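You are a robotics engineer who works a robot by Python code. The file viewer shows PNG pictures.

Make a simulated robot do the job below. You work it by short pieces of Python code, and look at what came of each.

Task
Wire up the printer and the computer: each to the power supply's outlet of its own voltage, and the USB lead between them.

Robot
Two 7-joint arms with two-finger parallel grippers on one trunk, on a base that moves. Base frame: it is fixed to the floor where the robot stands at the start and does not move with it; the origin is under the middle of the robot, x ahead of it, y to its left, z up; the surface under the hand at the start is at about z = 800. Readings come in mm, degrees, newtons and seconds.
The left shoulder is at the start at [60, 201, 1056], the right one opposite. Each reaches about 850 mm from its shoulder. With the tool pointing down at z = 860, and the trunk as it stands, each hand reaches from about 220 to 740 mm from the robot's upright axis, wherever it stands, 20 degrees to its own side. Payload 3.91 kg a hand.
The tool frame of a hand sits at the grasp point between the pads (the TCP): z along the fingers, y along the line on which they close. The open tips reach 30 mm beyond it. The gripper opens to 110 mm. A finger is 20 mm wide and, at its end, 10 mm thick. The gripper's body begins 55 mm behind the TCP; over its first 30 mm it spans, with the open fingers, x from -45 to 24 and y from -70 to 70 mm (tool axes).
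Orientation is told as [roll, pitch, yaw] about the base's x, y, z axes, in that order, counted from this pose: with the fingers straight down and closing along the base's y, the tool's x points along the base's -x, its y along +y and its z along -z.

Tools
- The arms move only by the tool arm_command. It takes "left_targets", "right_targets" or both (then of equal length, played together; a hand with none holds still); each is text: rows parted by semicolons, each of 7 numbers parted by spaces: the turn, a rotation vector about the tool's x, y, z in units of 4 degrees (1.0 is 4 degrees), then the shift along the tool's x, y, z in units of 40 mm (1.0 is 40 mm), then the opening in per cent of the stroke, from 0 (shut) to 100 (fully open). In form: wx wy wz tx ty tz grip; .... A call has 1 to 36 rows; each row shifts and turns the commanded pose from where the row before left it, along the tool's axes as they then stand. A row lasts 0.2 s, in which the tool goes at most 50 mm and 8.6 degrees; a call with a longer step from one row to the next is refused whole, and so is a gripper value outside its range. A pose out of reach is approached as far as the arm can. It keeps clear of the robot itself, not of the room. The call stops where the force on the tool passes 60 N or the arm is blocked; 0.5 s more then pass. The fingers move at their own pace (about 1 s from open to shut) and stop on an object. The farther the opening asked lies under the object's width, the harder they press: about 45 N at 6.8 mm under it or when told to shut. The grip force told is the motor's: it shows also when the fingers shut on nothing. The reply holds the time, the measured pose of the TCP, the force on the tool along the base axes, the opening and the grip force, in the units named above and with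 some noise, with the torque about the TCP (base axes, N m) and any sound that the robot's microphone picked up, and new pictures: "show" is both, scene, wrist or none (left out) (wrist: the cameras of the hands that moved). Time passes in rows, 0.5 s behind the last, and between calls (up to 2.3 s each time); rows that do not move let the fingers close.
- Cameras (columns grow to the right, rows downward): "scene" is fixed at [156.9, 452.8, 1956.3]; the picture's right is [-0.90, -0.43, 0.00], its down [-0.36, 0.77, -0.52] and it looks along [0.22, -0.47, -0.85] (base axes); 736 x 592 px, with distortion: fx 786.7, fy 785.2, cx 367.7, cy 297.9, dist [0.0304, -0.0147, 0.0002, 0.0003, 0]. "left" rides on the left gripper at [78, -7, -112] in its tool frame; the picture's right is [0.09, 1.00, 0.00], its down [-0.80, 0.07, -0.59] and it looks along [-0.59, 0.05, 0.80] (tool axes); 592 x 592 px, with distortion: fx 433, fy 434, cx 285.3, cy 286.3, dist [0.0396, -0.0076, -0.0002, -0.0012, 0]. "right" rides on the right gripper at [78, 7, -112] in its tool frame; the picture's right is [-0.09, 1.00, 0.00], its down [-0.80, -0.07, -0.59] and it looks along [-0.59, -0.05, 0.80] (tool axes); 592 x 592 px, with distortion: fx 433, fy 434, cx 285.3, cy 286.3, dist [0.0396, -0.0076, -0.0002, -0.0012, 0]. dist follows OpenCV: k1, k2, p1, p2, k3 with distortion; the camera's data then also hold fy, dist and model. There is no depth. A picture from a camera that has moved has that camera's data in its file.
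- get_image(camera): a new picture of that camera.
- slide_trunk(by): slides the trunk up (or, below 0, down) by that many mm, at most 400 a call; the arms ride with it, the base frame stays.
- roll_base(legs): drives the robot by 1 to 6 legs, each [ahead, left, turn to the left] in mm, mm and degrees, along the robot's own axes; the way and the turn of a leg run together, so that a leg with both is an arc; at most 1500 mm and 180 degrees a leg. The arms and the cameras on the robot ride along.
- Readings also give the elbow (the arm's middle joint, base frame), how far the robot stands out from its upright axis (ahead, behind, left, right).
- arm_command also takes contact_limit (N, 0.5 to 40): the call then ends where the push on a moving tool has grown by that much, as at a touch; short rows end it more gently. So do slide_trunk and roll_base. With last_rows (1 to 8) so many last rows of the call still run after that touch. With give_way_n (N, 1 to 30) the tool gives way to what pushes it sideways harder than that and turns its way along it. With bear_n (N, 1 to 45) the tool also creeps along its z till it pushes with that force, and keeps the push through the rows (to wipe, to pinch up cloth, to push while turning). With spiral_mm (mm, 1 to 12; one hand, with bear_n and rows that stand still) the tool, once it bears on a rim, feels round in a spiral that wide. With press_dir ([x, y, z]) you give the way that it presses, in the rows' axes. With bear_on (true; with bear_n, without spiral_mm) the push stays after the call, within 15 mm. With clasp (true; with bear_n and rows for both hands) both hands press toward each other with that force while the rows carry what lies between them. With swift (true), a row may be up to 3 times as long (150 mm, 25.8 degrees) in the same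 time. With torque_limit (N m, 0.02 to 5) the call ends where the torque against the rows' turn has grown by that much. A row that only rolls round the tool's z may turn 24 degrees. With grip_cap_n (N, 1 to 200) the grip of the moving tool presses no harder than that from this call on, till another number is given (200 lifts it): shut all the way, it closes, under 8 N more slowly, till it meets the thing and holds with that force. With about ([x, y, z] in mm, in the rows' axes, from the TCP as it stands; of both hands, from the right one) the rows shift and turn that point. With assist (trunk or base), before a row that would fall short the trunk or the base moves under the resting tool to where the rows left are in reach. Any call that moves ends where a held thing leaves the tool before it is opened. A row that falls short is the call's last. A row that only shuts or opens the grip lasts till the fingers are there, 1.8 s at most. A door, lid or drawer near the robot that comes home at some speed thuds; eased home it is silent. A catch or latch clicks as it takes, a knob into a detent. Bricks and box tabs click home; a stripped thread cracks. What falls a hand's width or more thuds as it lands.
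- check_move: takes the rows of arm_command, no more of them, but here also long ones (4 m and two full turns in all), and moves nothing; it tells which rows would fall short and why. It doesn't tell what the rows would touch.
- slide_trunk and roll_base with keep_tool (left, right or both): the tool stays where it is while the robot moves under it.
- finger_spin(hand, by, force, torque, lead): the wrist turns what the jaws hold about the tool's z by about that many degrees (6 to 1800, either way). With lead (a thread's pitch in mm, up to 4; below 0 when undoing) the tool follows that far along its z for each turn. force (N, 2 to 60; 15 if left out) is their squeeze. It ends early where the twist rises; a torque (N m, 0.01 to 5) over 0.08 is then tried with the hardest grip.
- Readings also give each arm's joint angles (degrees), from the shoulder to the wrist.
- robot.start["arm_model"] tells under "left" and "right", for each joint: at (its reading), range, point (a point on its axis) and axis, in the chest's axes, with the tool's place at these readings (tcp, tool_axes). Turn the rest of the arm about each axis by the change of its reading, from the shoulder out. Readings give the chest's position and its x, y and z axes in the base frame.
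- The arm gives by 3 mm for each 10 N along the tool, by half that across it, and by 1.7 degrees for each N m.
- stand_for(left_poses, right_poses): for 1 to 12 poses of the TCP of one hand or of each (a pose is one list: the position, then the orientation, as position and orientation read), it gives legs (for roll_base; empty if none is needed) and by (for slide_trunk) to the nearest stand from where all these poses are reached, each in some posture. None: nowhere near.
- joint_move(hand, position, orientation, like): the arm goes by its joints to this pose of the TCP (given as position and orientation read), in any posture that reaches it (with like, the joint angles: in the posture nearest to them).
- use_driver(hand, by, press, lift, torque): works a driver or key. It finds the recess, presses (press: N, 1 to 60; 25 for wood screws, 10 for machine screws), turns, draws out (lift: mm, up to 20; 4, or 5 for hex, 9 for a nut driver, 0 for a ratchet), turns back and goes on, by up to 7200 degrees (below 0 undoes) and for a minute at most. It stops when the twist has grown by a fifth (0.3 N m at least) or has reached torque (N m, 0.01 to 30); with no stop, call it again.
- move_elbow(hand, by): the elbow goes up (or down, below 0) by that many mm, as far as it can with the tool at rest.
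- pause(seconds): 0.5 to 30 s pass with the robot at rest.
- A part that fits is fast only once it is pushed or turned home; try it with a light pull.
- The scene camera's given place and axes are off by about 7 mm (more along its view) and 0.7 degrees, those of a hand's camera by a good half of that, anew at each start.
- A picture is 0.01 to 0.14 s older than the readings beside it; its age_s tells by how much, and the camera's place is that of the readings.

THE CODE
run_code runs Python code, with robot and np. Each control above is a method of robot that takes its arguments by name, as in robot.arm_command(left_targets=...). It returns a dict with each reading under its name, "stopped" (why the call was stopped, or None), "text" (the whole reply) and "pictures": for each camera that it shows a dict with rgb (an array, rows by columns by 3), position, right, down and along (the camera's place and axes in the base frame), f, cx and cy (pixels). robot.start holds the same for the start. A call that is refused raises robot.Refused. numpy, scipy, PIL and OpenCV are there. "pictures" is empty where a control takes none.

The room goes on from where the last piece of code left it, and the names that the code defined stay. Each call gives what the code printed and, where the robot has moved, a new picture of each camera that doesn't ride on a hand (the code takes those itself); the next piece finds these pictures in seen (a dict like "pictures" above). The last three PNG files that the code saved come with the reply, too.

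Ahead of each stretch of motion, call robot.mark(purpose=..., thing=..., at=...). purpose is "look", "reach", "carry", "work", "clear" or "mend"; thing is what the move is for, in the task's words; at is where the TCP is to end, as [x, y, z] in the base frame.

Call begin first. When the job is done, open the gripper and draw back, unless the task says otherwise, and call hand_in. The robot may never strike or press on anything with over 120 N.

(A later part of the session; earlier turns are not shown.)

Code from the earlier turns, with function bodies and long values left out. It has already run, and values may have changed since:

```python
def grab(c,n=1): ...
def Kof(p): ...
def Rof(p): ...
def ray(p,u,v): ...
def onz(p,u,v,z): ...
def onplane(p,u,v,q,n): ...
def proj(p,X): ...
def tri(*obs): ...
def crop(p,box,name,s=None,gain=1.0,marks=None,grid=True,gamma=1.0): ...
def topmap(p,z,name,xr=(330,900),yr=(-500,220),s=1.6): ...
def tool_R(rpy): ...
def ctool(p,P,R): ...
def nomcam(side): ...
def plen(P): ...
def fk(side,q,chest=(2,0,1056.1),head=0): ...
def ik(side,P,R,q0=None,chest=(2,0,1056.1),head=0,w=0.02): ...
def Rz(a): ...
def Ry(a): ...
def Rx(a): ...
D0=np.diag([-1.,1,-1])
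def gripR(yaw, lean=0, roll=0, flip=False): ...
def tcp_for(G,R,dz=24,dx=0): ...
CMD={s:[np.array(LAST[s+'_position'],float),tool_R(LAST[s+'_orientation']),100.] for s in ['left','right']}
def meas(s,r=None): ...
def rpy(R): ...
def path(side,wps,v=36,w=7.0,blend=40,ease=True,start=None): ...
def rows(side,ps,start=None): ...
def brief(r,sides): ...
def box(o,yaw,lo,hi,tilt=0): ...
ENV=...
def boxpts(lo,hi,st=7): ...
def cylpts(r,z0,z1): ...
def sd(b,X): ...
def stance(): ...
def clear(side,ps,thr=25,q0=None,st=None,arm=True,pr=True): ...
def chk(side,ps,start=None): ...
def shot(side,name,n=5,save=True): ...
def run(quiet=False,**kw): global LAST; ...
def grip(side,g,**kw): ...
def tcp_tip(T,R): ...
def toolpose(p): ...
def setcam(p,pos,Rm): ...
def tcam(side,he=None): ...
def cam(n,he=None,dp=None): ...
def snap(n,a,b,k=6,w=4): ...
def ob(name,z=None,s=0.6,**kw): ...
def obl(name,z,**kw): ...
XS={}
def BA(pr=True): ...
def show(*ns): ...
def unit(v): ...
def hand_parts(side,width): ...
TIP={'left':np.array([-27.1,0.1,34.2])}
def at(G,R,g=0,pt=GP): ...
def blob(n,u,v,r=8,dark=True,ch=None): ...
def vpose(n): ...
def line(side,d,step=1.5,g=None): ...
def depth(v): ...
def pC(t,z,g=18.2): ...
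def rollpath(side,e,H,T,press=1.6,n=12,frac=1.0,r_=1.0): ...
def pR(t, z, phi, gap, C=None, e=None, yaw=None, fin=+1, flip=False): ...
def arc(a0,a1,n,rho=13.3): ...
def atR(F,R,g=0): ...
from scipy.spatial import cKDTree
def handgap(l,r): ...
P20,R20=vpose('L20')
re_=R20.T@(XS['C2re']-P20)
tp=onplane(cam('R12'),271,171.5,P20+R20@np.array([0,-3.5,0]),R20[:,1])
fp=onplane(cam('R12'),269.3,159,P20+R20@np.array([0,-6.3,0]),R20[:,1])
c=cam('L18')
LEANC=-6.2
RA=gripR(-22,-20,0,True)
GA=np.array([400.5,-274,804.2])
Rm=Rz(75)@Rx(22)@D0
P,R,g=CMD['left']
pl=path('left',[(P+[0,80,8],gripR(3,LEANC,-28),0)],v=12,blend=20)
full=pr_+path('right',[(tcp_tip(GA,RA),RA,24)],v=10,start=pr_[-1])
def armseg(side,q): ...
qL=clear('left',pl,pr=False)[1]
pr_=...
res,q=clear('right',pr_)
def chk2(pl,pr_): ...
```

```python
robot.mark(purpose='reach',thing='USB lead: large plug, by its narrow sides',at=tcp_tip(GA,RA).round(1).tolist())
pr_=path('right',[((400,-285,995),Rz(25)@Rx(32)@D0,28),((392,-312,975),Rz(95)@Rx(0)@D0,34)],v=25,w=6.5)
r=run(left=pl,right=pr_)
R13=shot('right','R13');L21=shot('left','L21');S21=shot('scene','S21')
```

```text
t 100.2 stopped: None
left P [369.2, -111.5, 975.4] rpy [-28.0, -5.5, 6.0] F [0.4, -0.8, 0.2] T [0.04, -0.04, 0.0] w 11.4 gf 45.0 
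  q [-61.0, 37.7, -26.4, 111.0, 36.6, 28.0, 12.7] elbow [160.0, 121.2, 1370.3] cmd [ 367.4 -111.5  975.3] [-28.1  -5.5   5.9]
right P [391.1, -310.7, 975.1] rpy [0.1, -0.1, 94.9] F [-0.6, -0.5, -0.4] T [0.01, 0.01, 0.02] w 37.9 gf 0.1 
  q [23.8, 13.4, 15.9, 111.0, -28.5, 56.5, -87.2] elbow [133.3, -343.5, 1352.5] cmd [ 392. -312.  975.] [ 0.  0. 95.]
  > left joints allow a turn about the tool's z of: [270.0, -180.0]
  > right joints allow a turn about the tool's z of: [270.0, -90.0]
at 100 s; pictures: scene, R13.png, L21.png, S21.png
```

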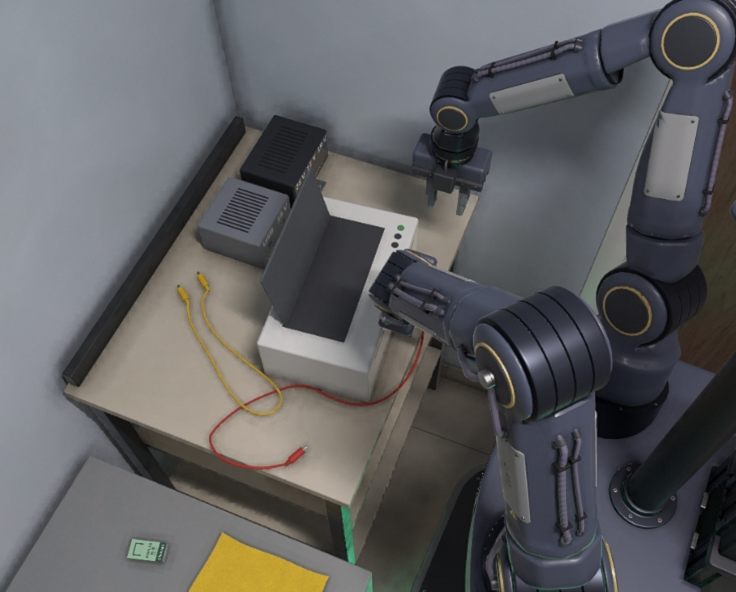

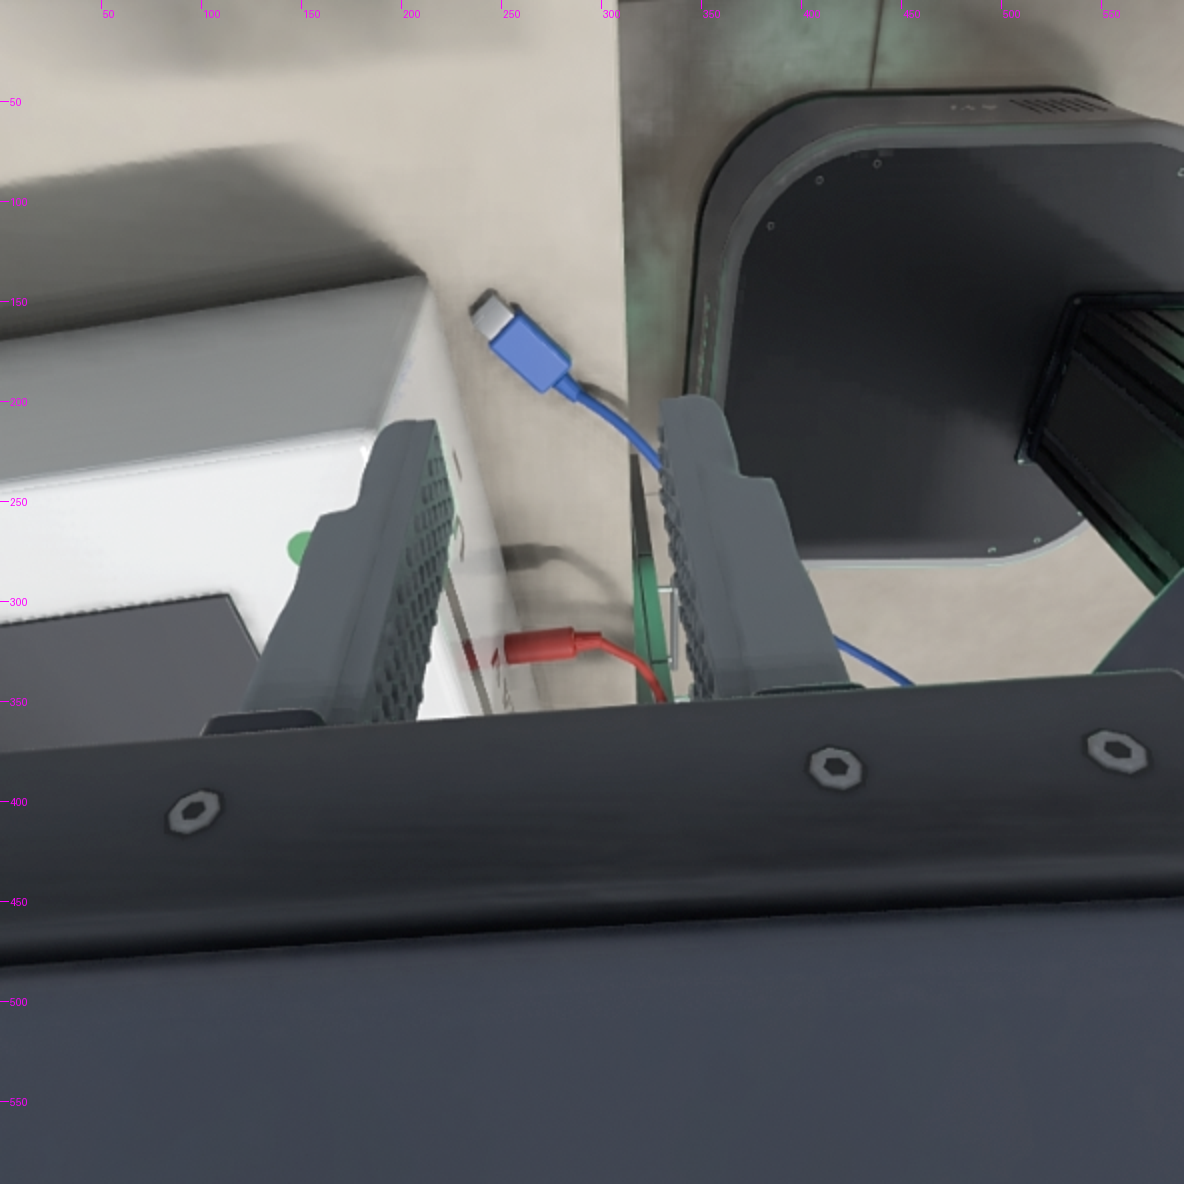

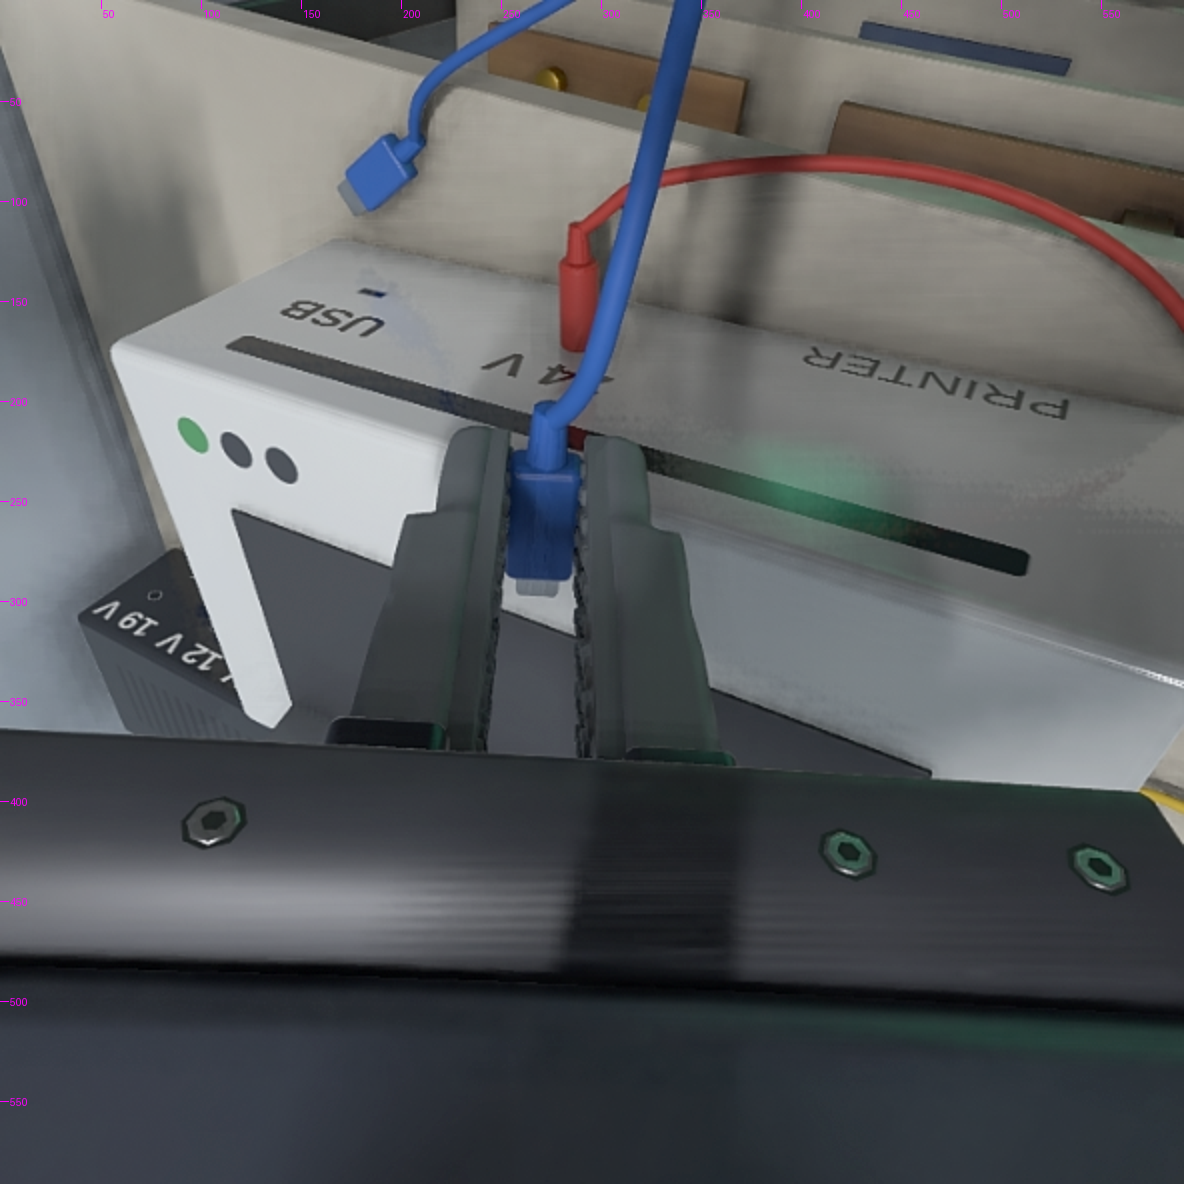

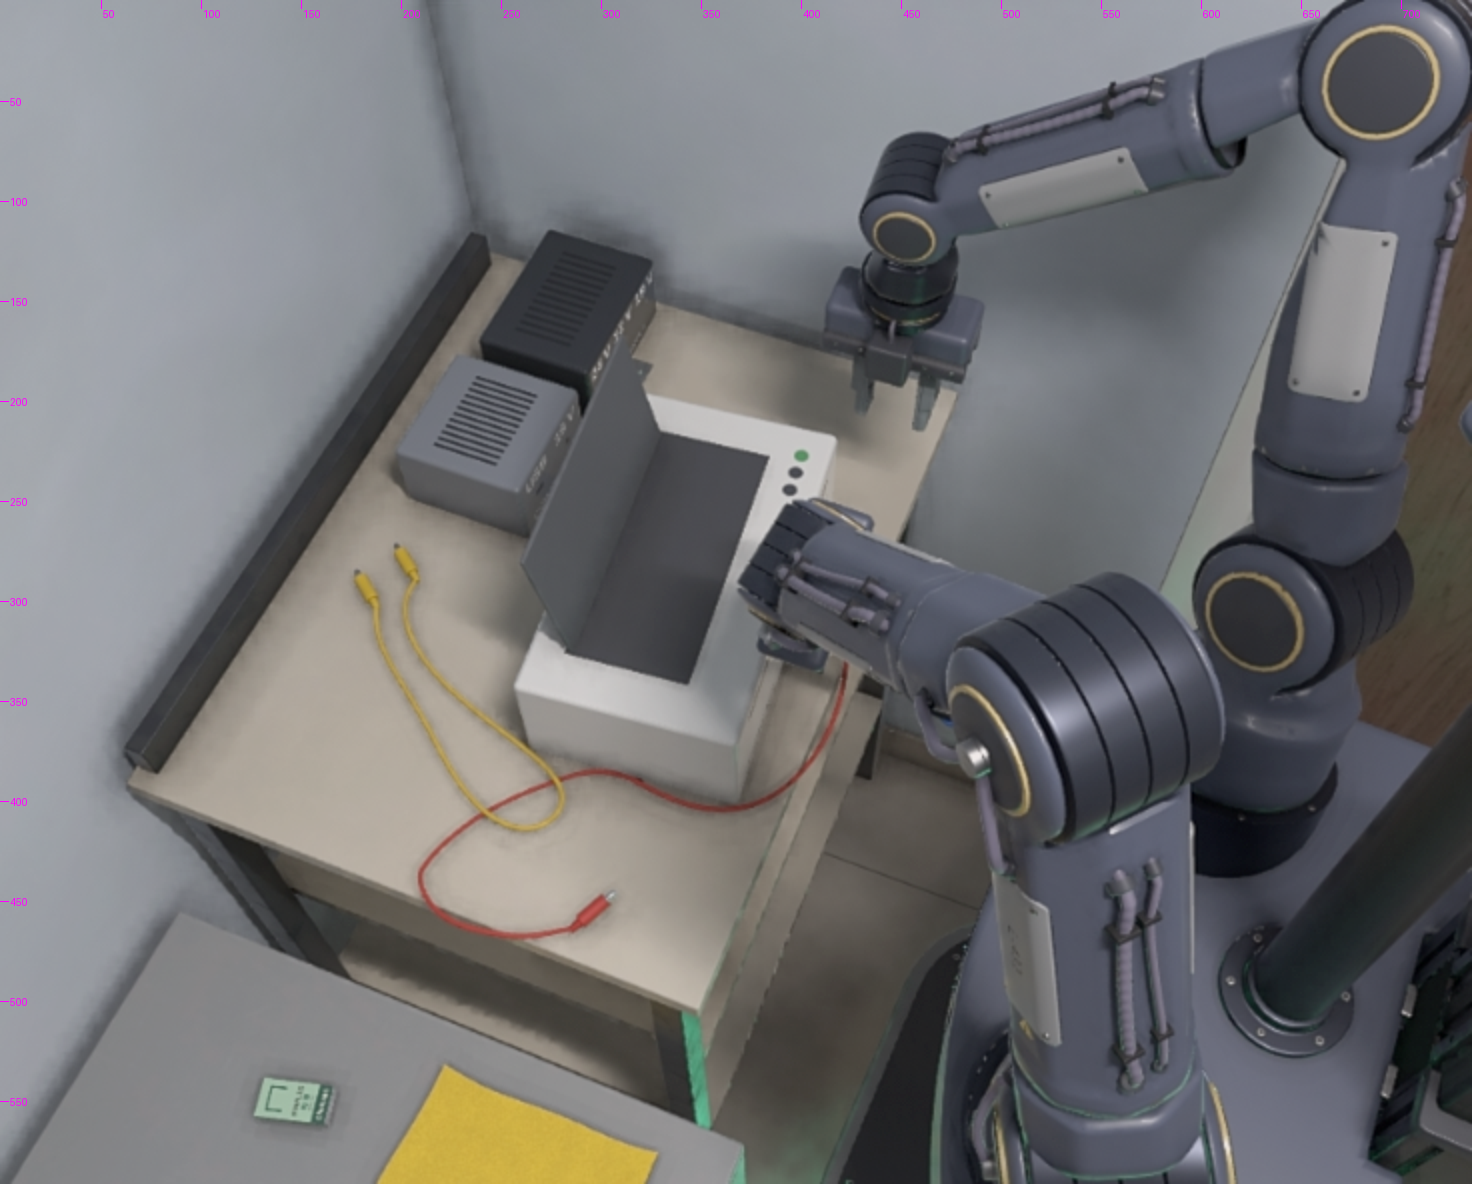

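```python
crop(R13,(225,135,315,215),'a.png',gamma=.9);crop(L21,(155,40,235,120),'b.png',gamma=.8)
```

```text
at 100 s; pictures: a.png, b.png
```

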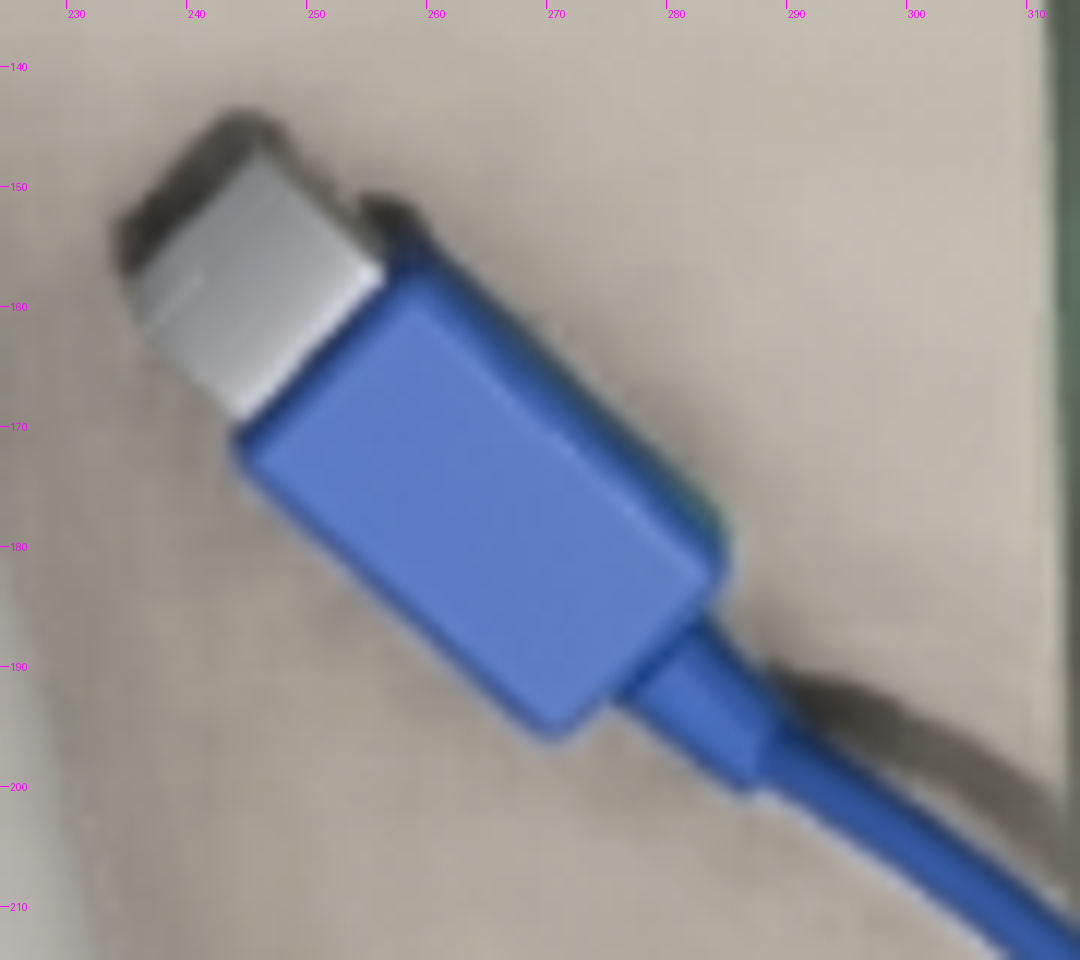

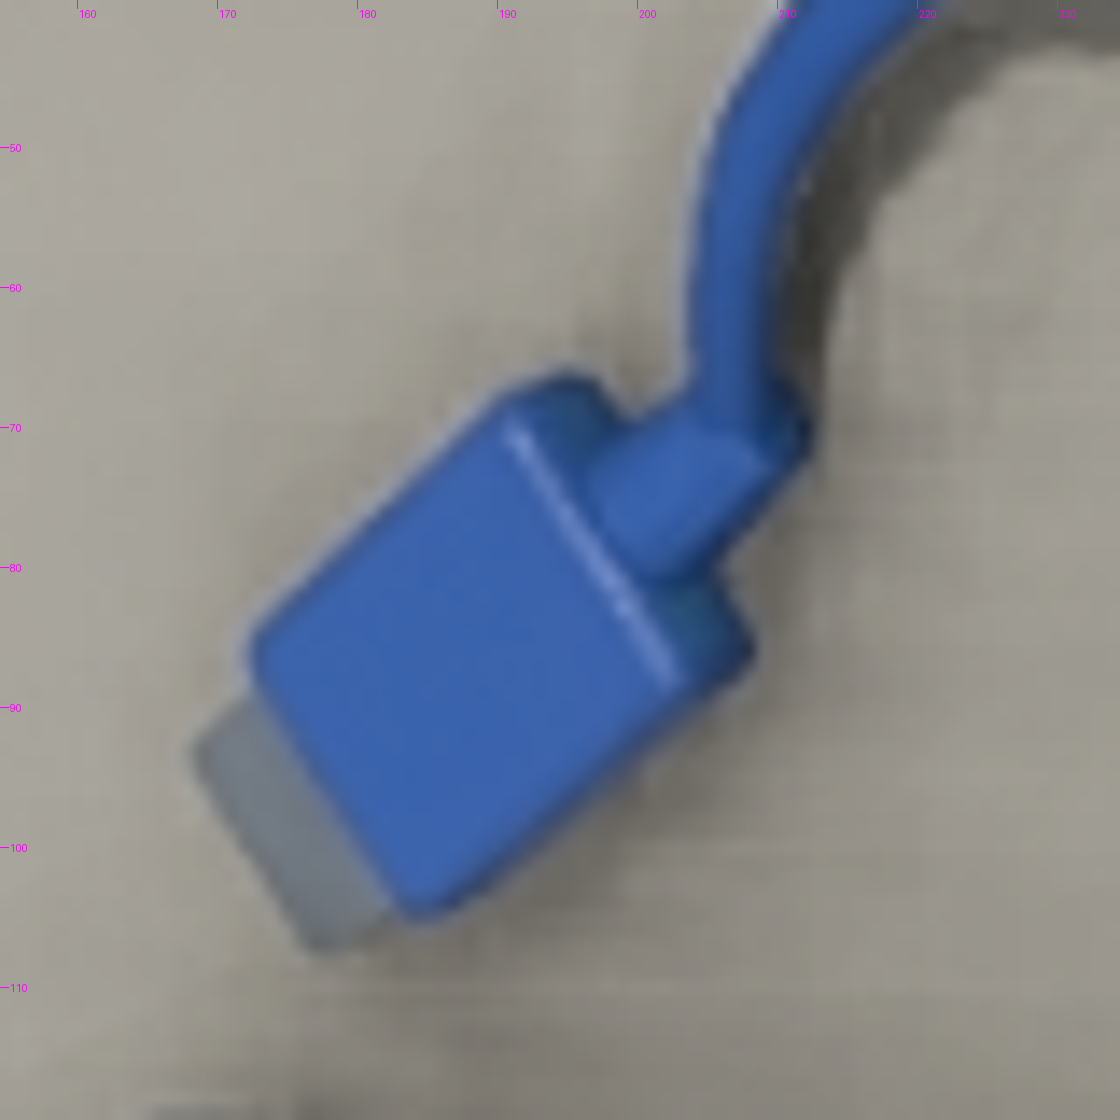

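```python
Q={k:tri((cam('R13'),*a),(cam('L21'),*b)) for k,a,b in [('fr',(259.5,158),(173,86)),('fl',(245,172),(184.5,104)),('rr',(283.5,182),(191,70)),('rl',(270.5,195.5),(202.7,88.5))]}
print(Q)
c=cam('R13');Q={k:onz(c,*a,808) for k,a in [('fr',(259.5,158)),('fl',(245,172)),('rr',(283.5,182)),('rl',(270.5,195.5))]};print(Q)
aA=unit((Q['fr']+Q['fl']-Q['rr']-Q['rl'])*[1,1,0]);yawA=np.degrees(np.arctan2(aA[1],aA[0]));cA=np.mean(list(Q.values()),0);print(yawA,cA)
for yw,ln,rl in [(yawA,-20,0),(yawA,-20,20),(yawA,0,25),(yawA+12,-22,10),(yawA+15,-25,0),(yawA+15,-20,8)]:
    R=gripR(yw,ln,rl,True);G=cA-2*aA;G[2]=800.8+10*abs(np.sin(np.radians(ln)))+14*abs(np.sin(np.radians(rl)))
    print(round(yw),ln,rl,clear('right',[(tcp_tip(G,R),R,26)],arm=False,pr=False)[0])
for n,uv in dict(front=(345,170),f2=(350,100),c1=(375,62),side=(450,45),side2=(530,44)).items(): print(n,onz(c,*uv,50)[:2])
```

```text
{'fr': (array([ 403. , -284.6,  808.1]), [0.2, 0.2]), 'fl': (array([ 413. , -275.1,  807.8]), [0.2, 0.2]), 'rr': (array([ 387.6, -268.1,  808.3]), [0.2, 0.2]), 'rl': (array([ 396.7, -258.4,  808.4]), [0.3, 0.3])}
{'fr': array([ 402.8, -284.6,  808. ]), 'fl': array([ 412.9, -275.3,  808. ]), 'rr': array([ 387.4, -268. ,  808. ]), 'rl': array([ 396.4, -258.4,  808. ])}
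-46.41156641966843 [ 399.9 -271.6  808. ]
-46 -20 0 {('fing', 'table'): (0.8, 0), ('fing', 'printer'): (1.9, 0), ('body', 'printer'): (-12.0, 0)}
-46 -20 20 {('fing', 'table'): (-2.5, 0), ('fing', 'printer'): (5.5, 0), ('body', 'printer'): (15.5, 0)}
-46 0 25 {('fing', 'table'): (-3.6, 0), ('fing', 'printer'): (4.9, 0), ('body', 'printer'): (4.3, 0)}
-34 -22 10 {('fing', 'table'): (-0.9, 0), ('fing', 'printer'): (6.0, 0), ('body', 'printer'): (9.7, 0)}
-31 -25 0 {('fing', 'table'): (0.8, 0), ('fing', 'printer'): (6.1, 0), ('body', 'printer'): (4.6, 0)}
-31 -20 8 {('fing', 'table'): (-0.6, 0), ('fing', 'printer'): (6.3, 0), ('body', 'printer'): (7.0, 0)}
front [231.5  29.2]
f2 [ 233.  -133.1]
c1 [ 185.9 -208.2]
side [  32.8 -237.1]
side2 [-133.4 -235.4]
at 100 s; pictures: none, as the robot has not moved
```

```python
RA=gripR(-35,-22,7,True);GA=cA-1.5*aA;GA[2]=800.8+10*np.sin(np.radians(22))+22*np.sin(np.radians(7))*.93
offR=np.array([-0.6,1.3,0.3])
PA=tcp_tip(GA,RA)-offR
pr_=path('right',[(PA-95*RA[:,2]+[-8,-12,0],gripR(-45,-17,5,True),27),(PA-30*RA[:,2],RA,25)],v=20,w=6.5,blend=20)
res,q=clear('right',pr_+[(PA,RA,25)]);chk2([tuple(CMD['left'])],pr_+[(PA,RA,25)])
r=run(right=pr_)
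R14=shot('right','R14');c=cam('R14');crop(R14,(200,120,360,300),'a.png',gamma=.8,marks=proj(c,list(Q.values())))
```

```text
12 rows; clear: {('fing', 'printer'): (5.3, 11), ('body', 'printer'): (5.2, 11), ('fing', 'table'): (0.1, 11)} 
  q_end [  24.   33.   14.  134. -119.   31.  -46.] ikerr 0.0
check: every row is in reach | hand gap 60
t 103.0 stopped: None
right P [376.7, -262.7, 861.5] rpy [-7.5, 21.7, 142.1] F [0.5, -0.8, 0.1] T [0.01, 0.0, 0.03] w 27.7 gf 0.0 
  q [19.1, 26.1, 12.3, 136.5, -110.3, 28.6, -50.9] elbow [200.3, -352.0, 1325.5] cmd [ 377.1 -264.5  862. ] [ -7.5  21.8 142.2]
  > right joints allow a turn about the tool's z of: [240.0, -180.0]
at 103 s; pictures: scene, R14.png, a.png
```

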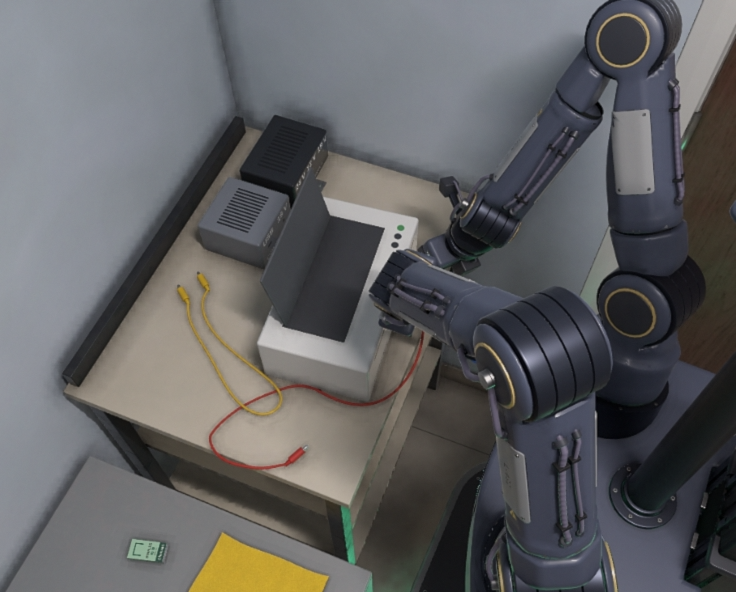

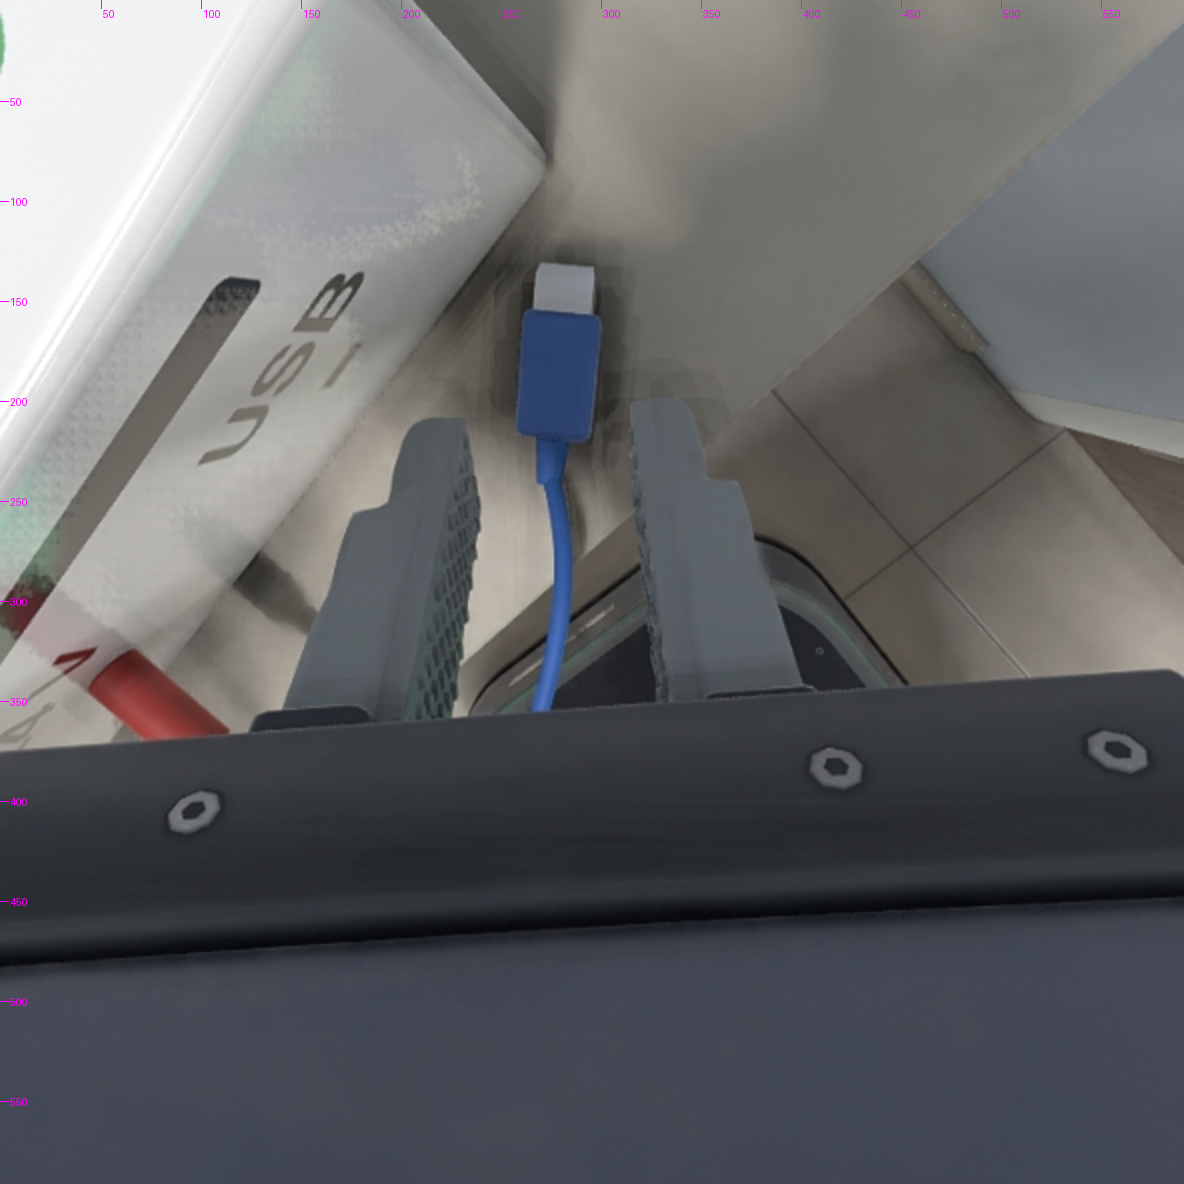

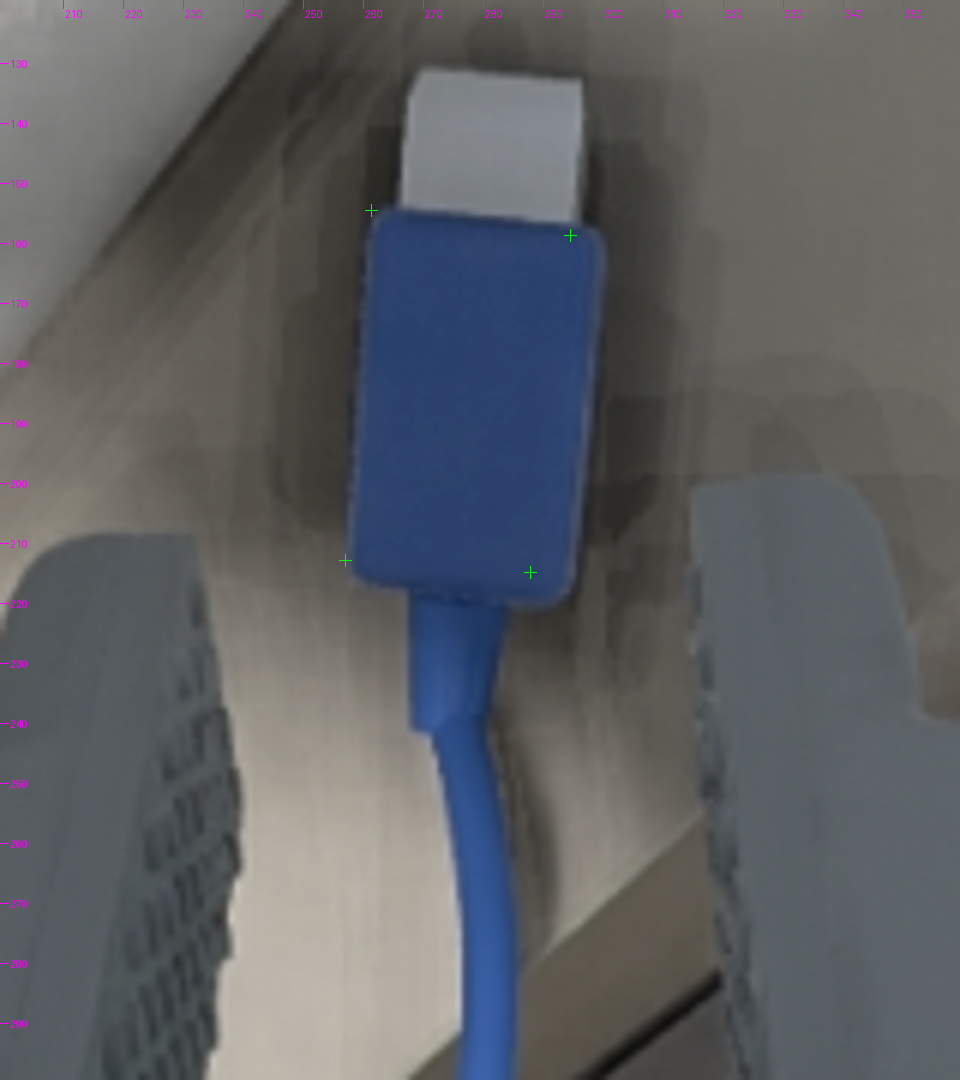

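```python
PA2=PA+1.0*RA[:,1]+[0,0,0.3]
r=run(right=path('right',[(PA2,RA,24)],v=6,blend=5),contact_limit=4)
r=grip('right',0)
R15=shot('right','R15',save=False);crop(R15,(200,140,360,320),'a.png',gamma=.8)
```

```text
t 105.0 stopped: None
right P [388.2, -266.6, 833.6] rpy [-7.7, 21.5, 142.2] F [0.1, -0.5, -0.5] T [-0.02, 0.0, -0.02] w 26.9 gf 0.0 
  q [21.8, 32.5, 12.4, 133.9, -118.7, 30.1, -45.2] elbow [226.6, -363.7, 1300.0] cmd [ 387.7 -268.9  834.5] [ -7.5  21.8 142.2]
  > right joints allow a turn about the tool's z of: [270.0, -180.0]
t 105.7 stopped: None
right P [387.3, -267.3, 834.3] rpy [-7.5, 21.4, 142.1] F [-0.3, -1.0, 0.6] T [-0.02, 0.02, 0.01] w 14.8 gf 45.4 
  q [21.7, 32.4, 12.3, 133.8, -118.2, 29.9, -45.7] elbow [225.8, -361.6, 1299.2] cmd [ 387.7 -268.9  834.5] [ -7.5  21.8 142.2]
  > right joints allow a turn about the tool's z of: [270.0, -180.0]
at 106 s; pictures: scene, a.png
```

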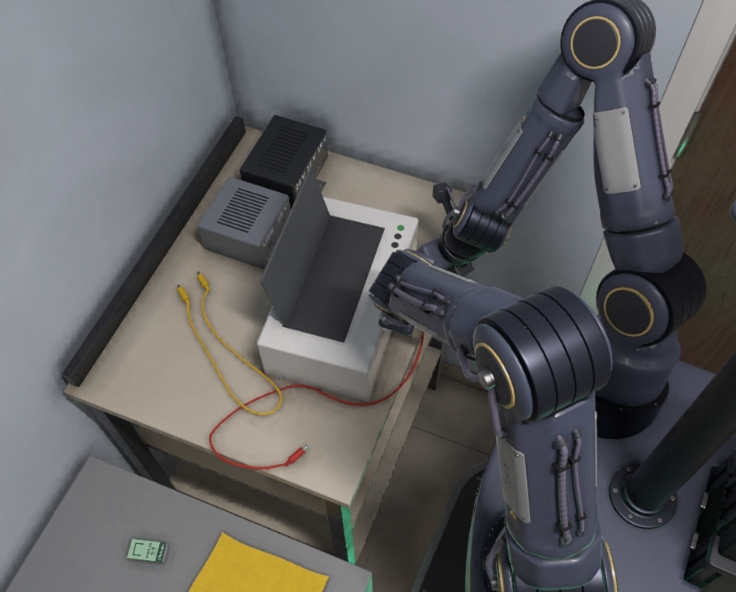

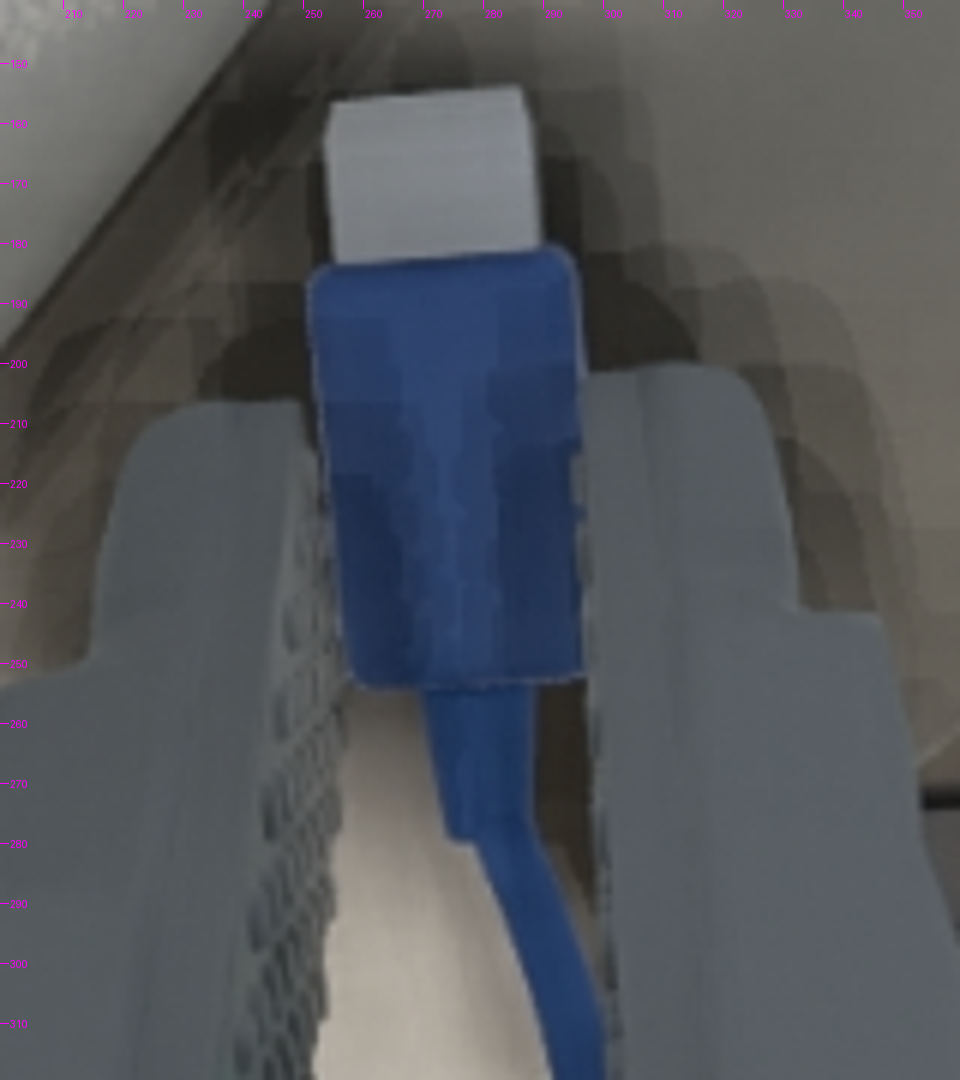

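```python
P15,R15_=vpose('R15');cTop=R15_.T@(onz(cam('R15'),275,218,808.6)-P15);cPl=cTop+R15_.T@np.array([0,0,-4.1]);cPl[1]=0;print(cTop,cPl)
yS=-30;SP=np.array([442,-385,804.3]);RS=gripR(yS,-22,0,True);aS=Rz(yS)@np.array([1.,0,0])
def atA(C,R,g=0): return (np.array(C,float)-R@cPl-offR,R,g)
P,R,g=CMD['right']
pr_=path('right',[(P+[-3,-8,12],R,0),atA((408,-335,820),gripR(-33,-22,4,True)),atA(SP+[0,0,10],RS),atA(SP,RS)],v=16,blend=14)
res,q=clear('right',pr_);chk('right',pr_)
robot.mark(purpose='carry',thing='USB lead: large plug, set beside the printer to straighten the grip',at=pr_[-1][0].round(1).tolist())
r=run(right=pr_,contact_limit=6)
R16=shot('right','R16');S22=shot('scene','S22')
```

```text
[ 3.  -0.1 29.1] [ 1.4  0.  32.9]
10 rows; clear: {('fing', 'table'): (2.4, 9), ('fing', 'printer'): (17.7, 0), ('body', 'printer'): (3.7, 5)} 
  q_end [ 25.  32.  -0. 118. -95.  18. -88.] ikerr 0.0
check: every row is in reach
t 110.1 stopped: stopped in row 7 (right hand): the force on the tool changed by as much as was asked; the commanded pose now lies on the row's line, as far along as the tool got
right P [406.7, -343.8, 848.3] rpy [-3.6, 22.0, 146.5] F [-1.4, -2.5, -0.8] T [0.11, -0.03, -0.02] w 14.8 gf 44.9 
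  q [22.8, 27.3, 1.3, 126.1, -104.1, 18.6, -73.2] elbow [205.1, -361.2, 1318.0] cmd [ 405.8 -344.4  848. ] [ -3.1  22.  146.7]
  > right joints allow a turn about the tool's z of: [250.0, -160.0]
  > stopped in row 7 (right hand): the force on the tool changed by as much as was asked; the commanded pose now lies on the row's line, as far along as the tool got
at 110 s; pictures: scene, R16.png, S22.png
```

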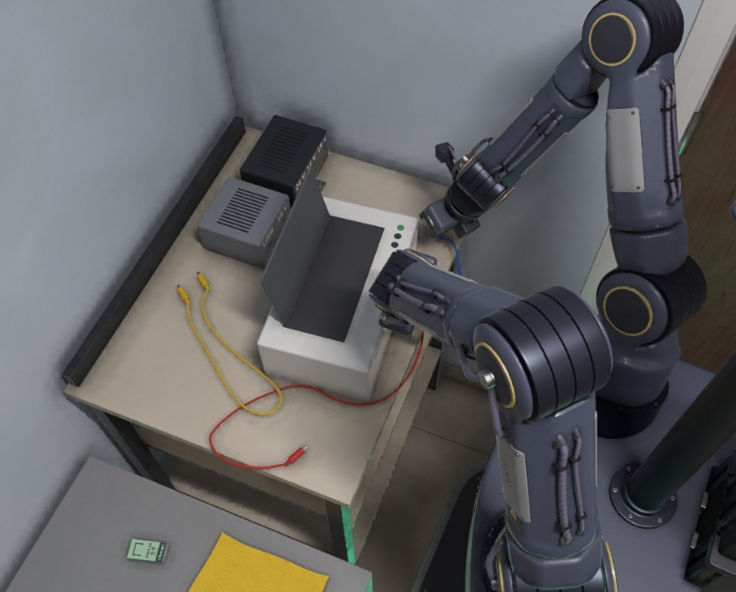

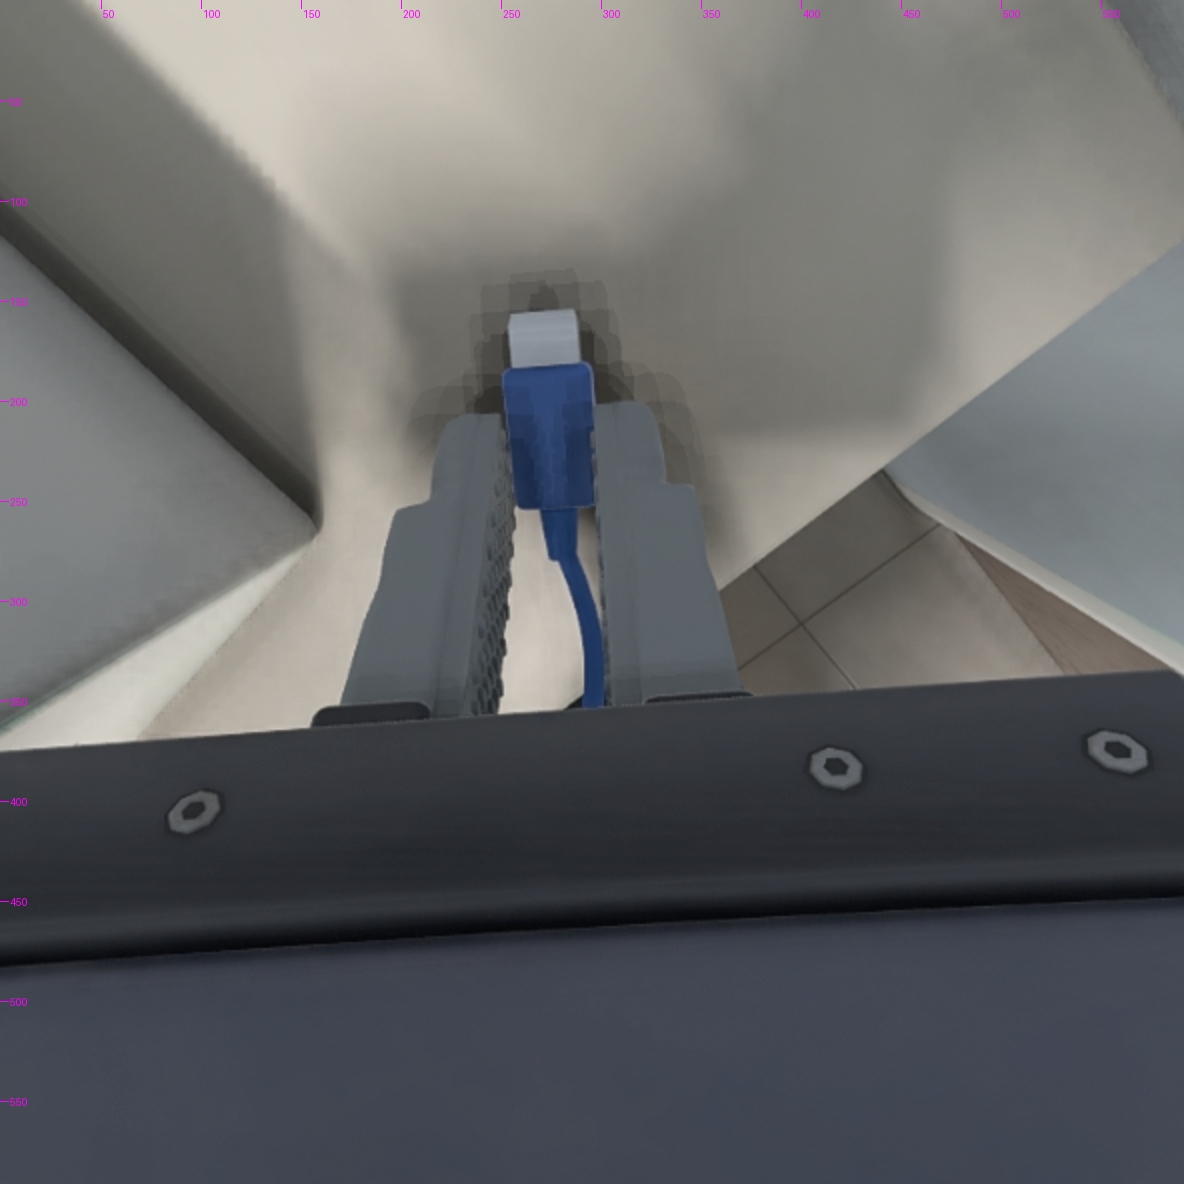

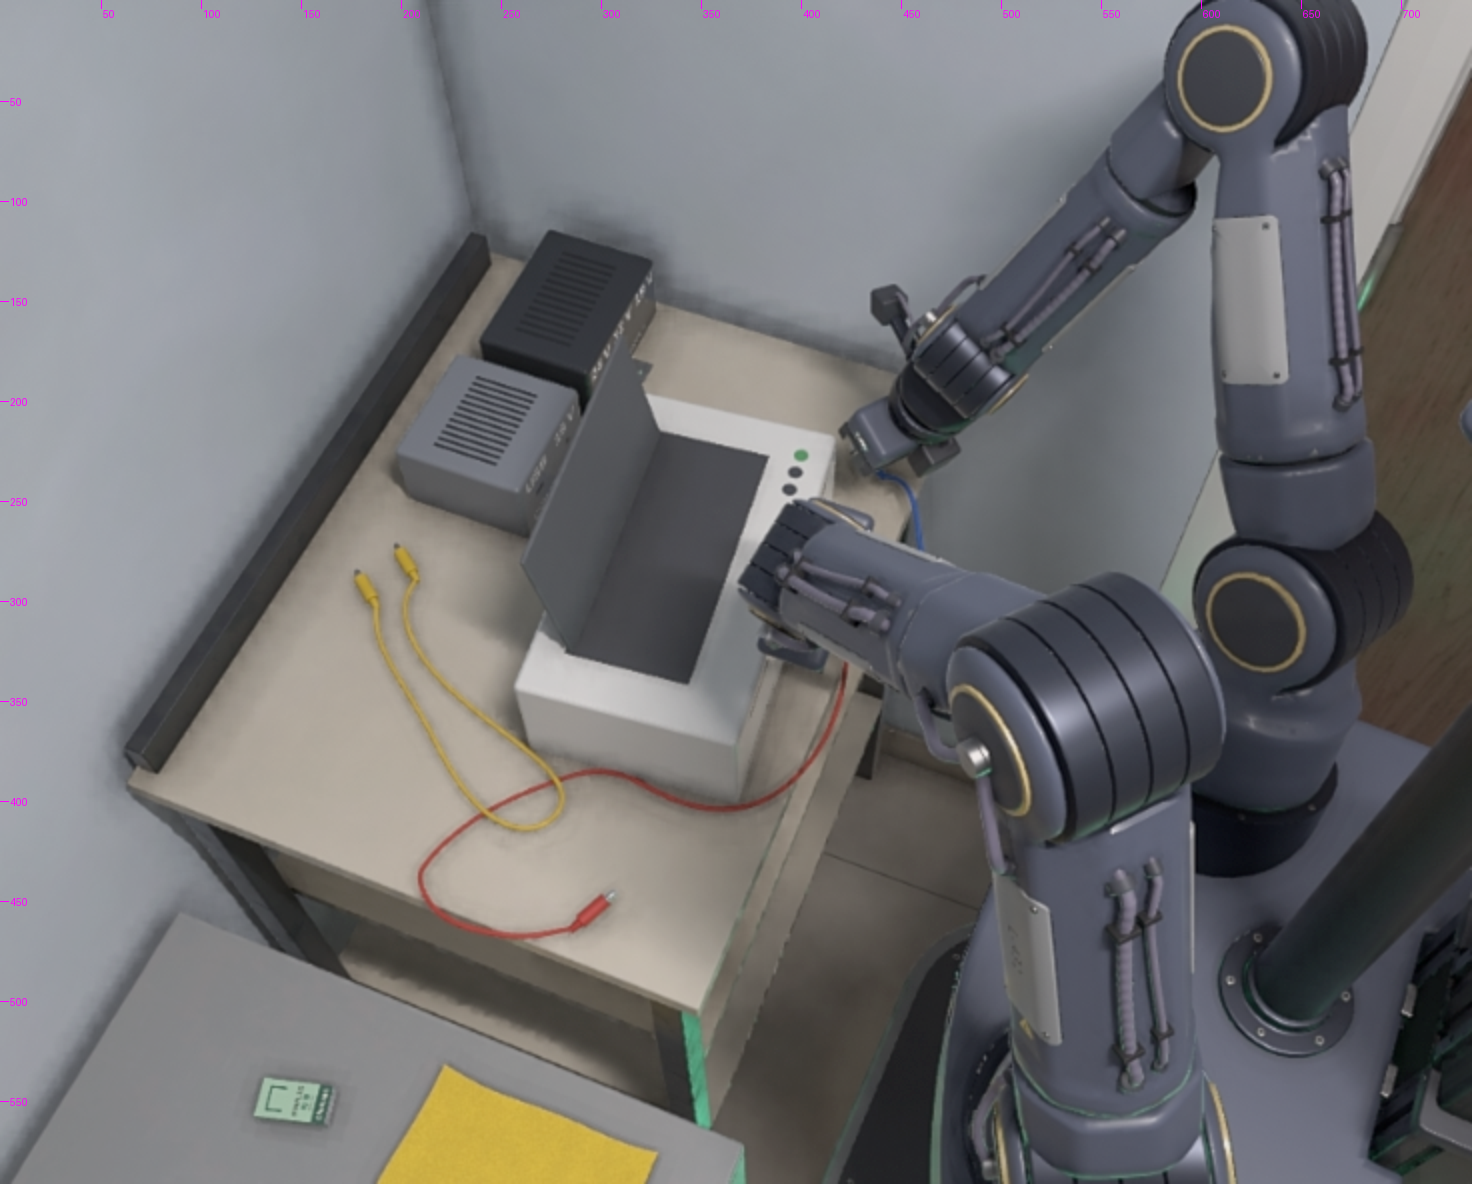

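```python
print(blob('S22',400.3,227.5,5,ch=0),blob('S21',400.3,227.5,5,ch=0),blob('S22',394.4,244.5,4,ch=0),blob('S21',394.4,244.5,4,ch=0))
print(clear('right',[(*vpose('R16'),13.5)],arm=False,pr=False)[0])
_hp=hand_parts
def hand_parts(side,width):
    d=_hp(side,width);d['body']=boxpts((-26,-57,-112),(26,57,-53));return d
SP=np.array([438,-388,804.3]);P,R,g=CMD['right']
pr_=path('right',[(P+[-2,-22,0],R,0),atA(SP+[0,0,9],RS),atA(SP,RS)],v=10,blend=8)
res,q=clear('right',pr_)
r=run(right=pr_,contact_limit=6)
R17=shot('right','R17',save=False);crop(R17,(200,140,360,320),'a.png',gamma=.8)
```

```text
(np.float64(400.07), np.float64(227.28)) (np.float64(400.21), np.float64(227.46)) (np.float64(394.25), np.float64(244.38)) (np.float64(394.41), np.float64(244.52))
{('fing', 'table'): (15.3, 0), ('body', 'printer'): (3.7, 0)}
7 rows; clear: {('fing', 'table'): (2.4, 6), ('body', 'printer'): (5.1, 0)} 
  q_end [ 24.  32.  -2. 118. -96.  17. -88.] ikerr 0.0
t 113.3 stopped: stopped in row 7 (right hand): the force on the tool changed by as much as was asked; the commanded pose now lies on the row's line, as far along as the tool got
right P [427.3, -381.8, 836.2] rpy [0.1, 21.9, 150.2] F [-0.7, -0.1, 1.8] T [0.0, -0.01, 0.01] w 14.8 gf 45.3 
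  q [22.9, 30.9, -3.1, 118.8, -95.2, 16.5, -88.1] elbow [219.8, -366.5, 1304.2] cmd [ 426.8 -382.5  836.2] [ -0.  22. 150.]
  > right joints allow a turn about the tool's z of: [260.0, -160.0]
  > stopped in row 7 (right hand): the force on the tool changed by as much as was asked; the commanded pose now lies on the row's line, as far along as the tool got
at 113 s; pictures: scene, a.png
```

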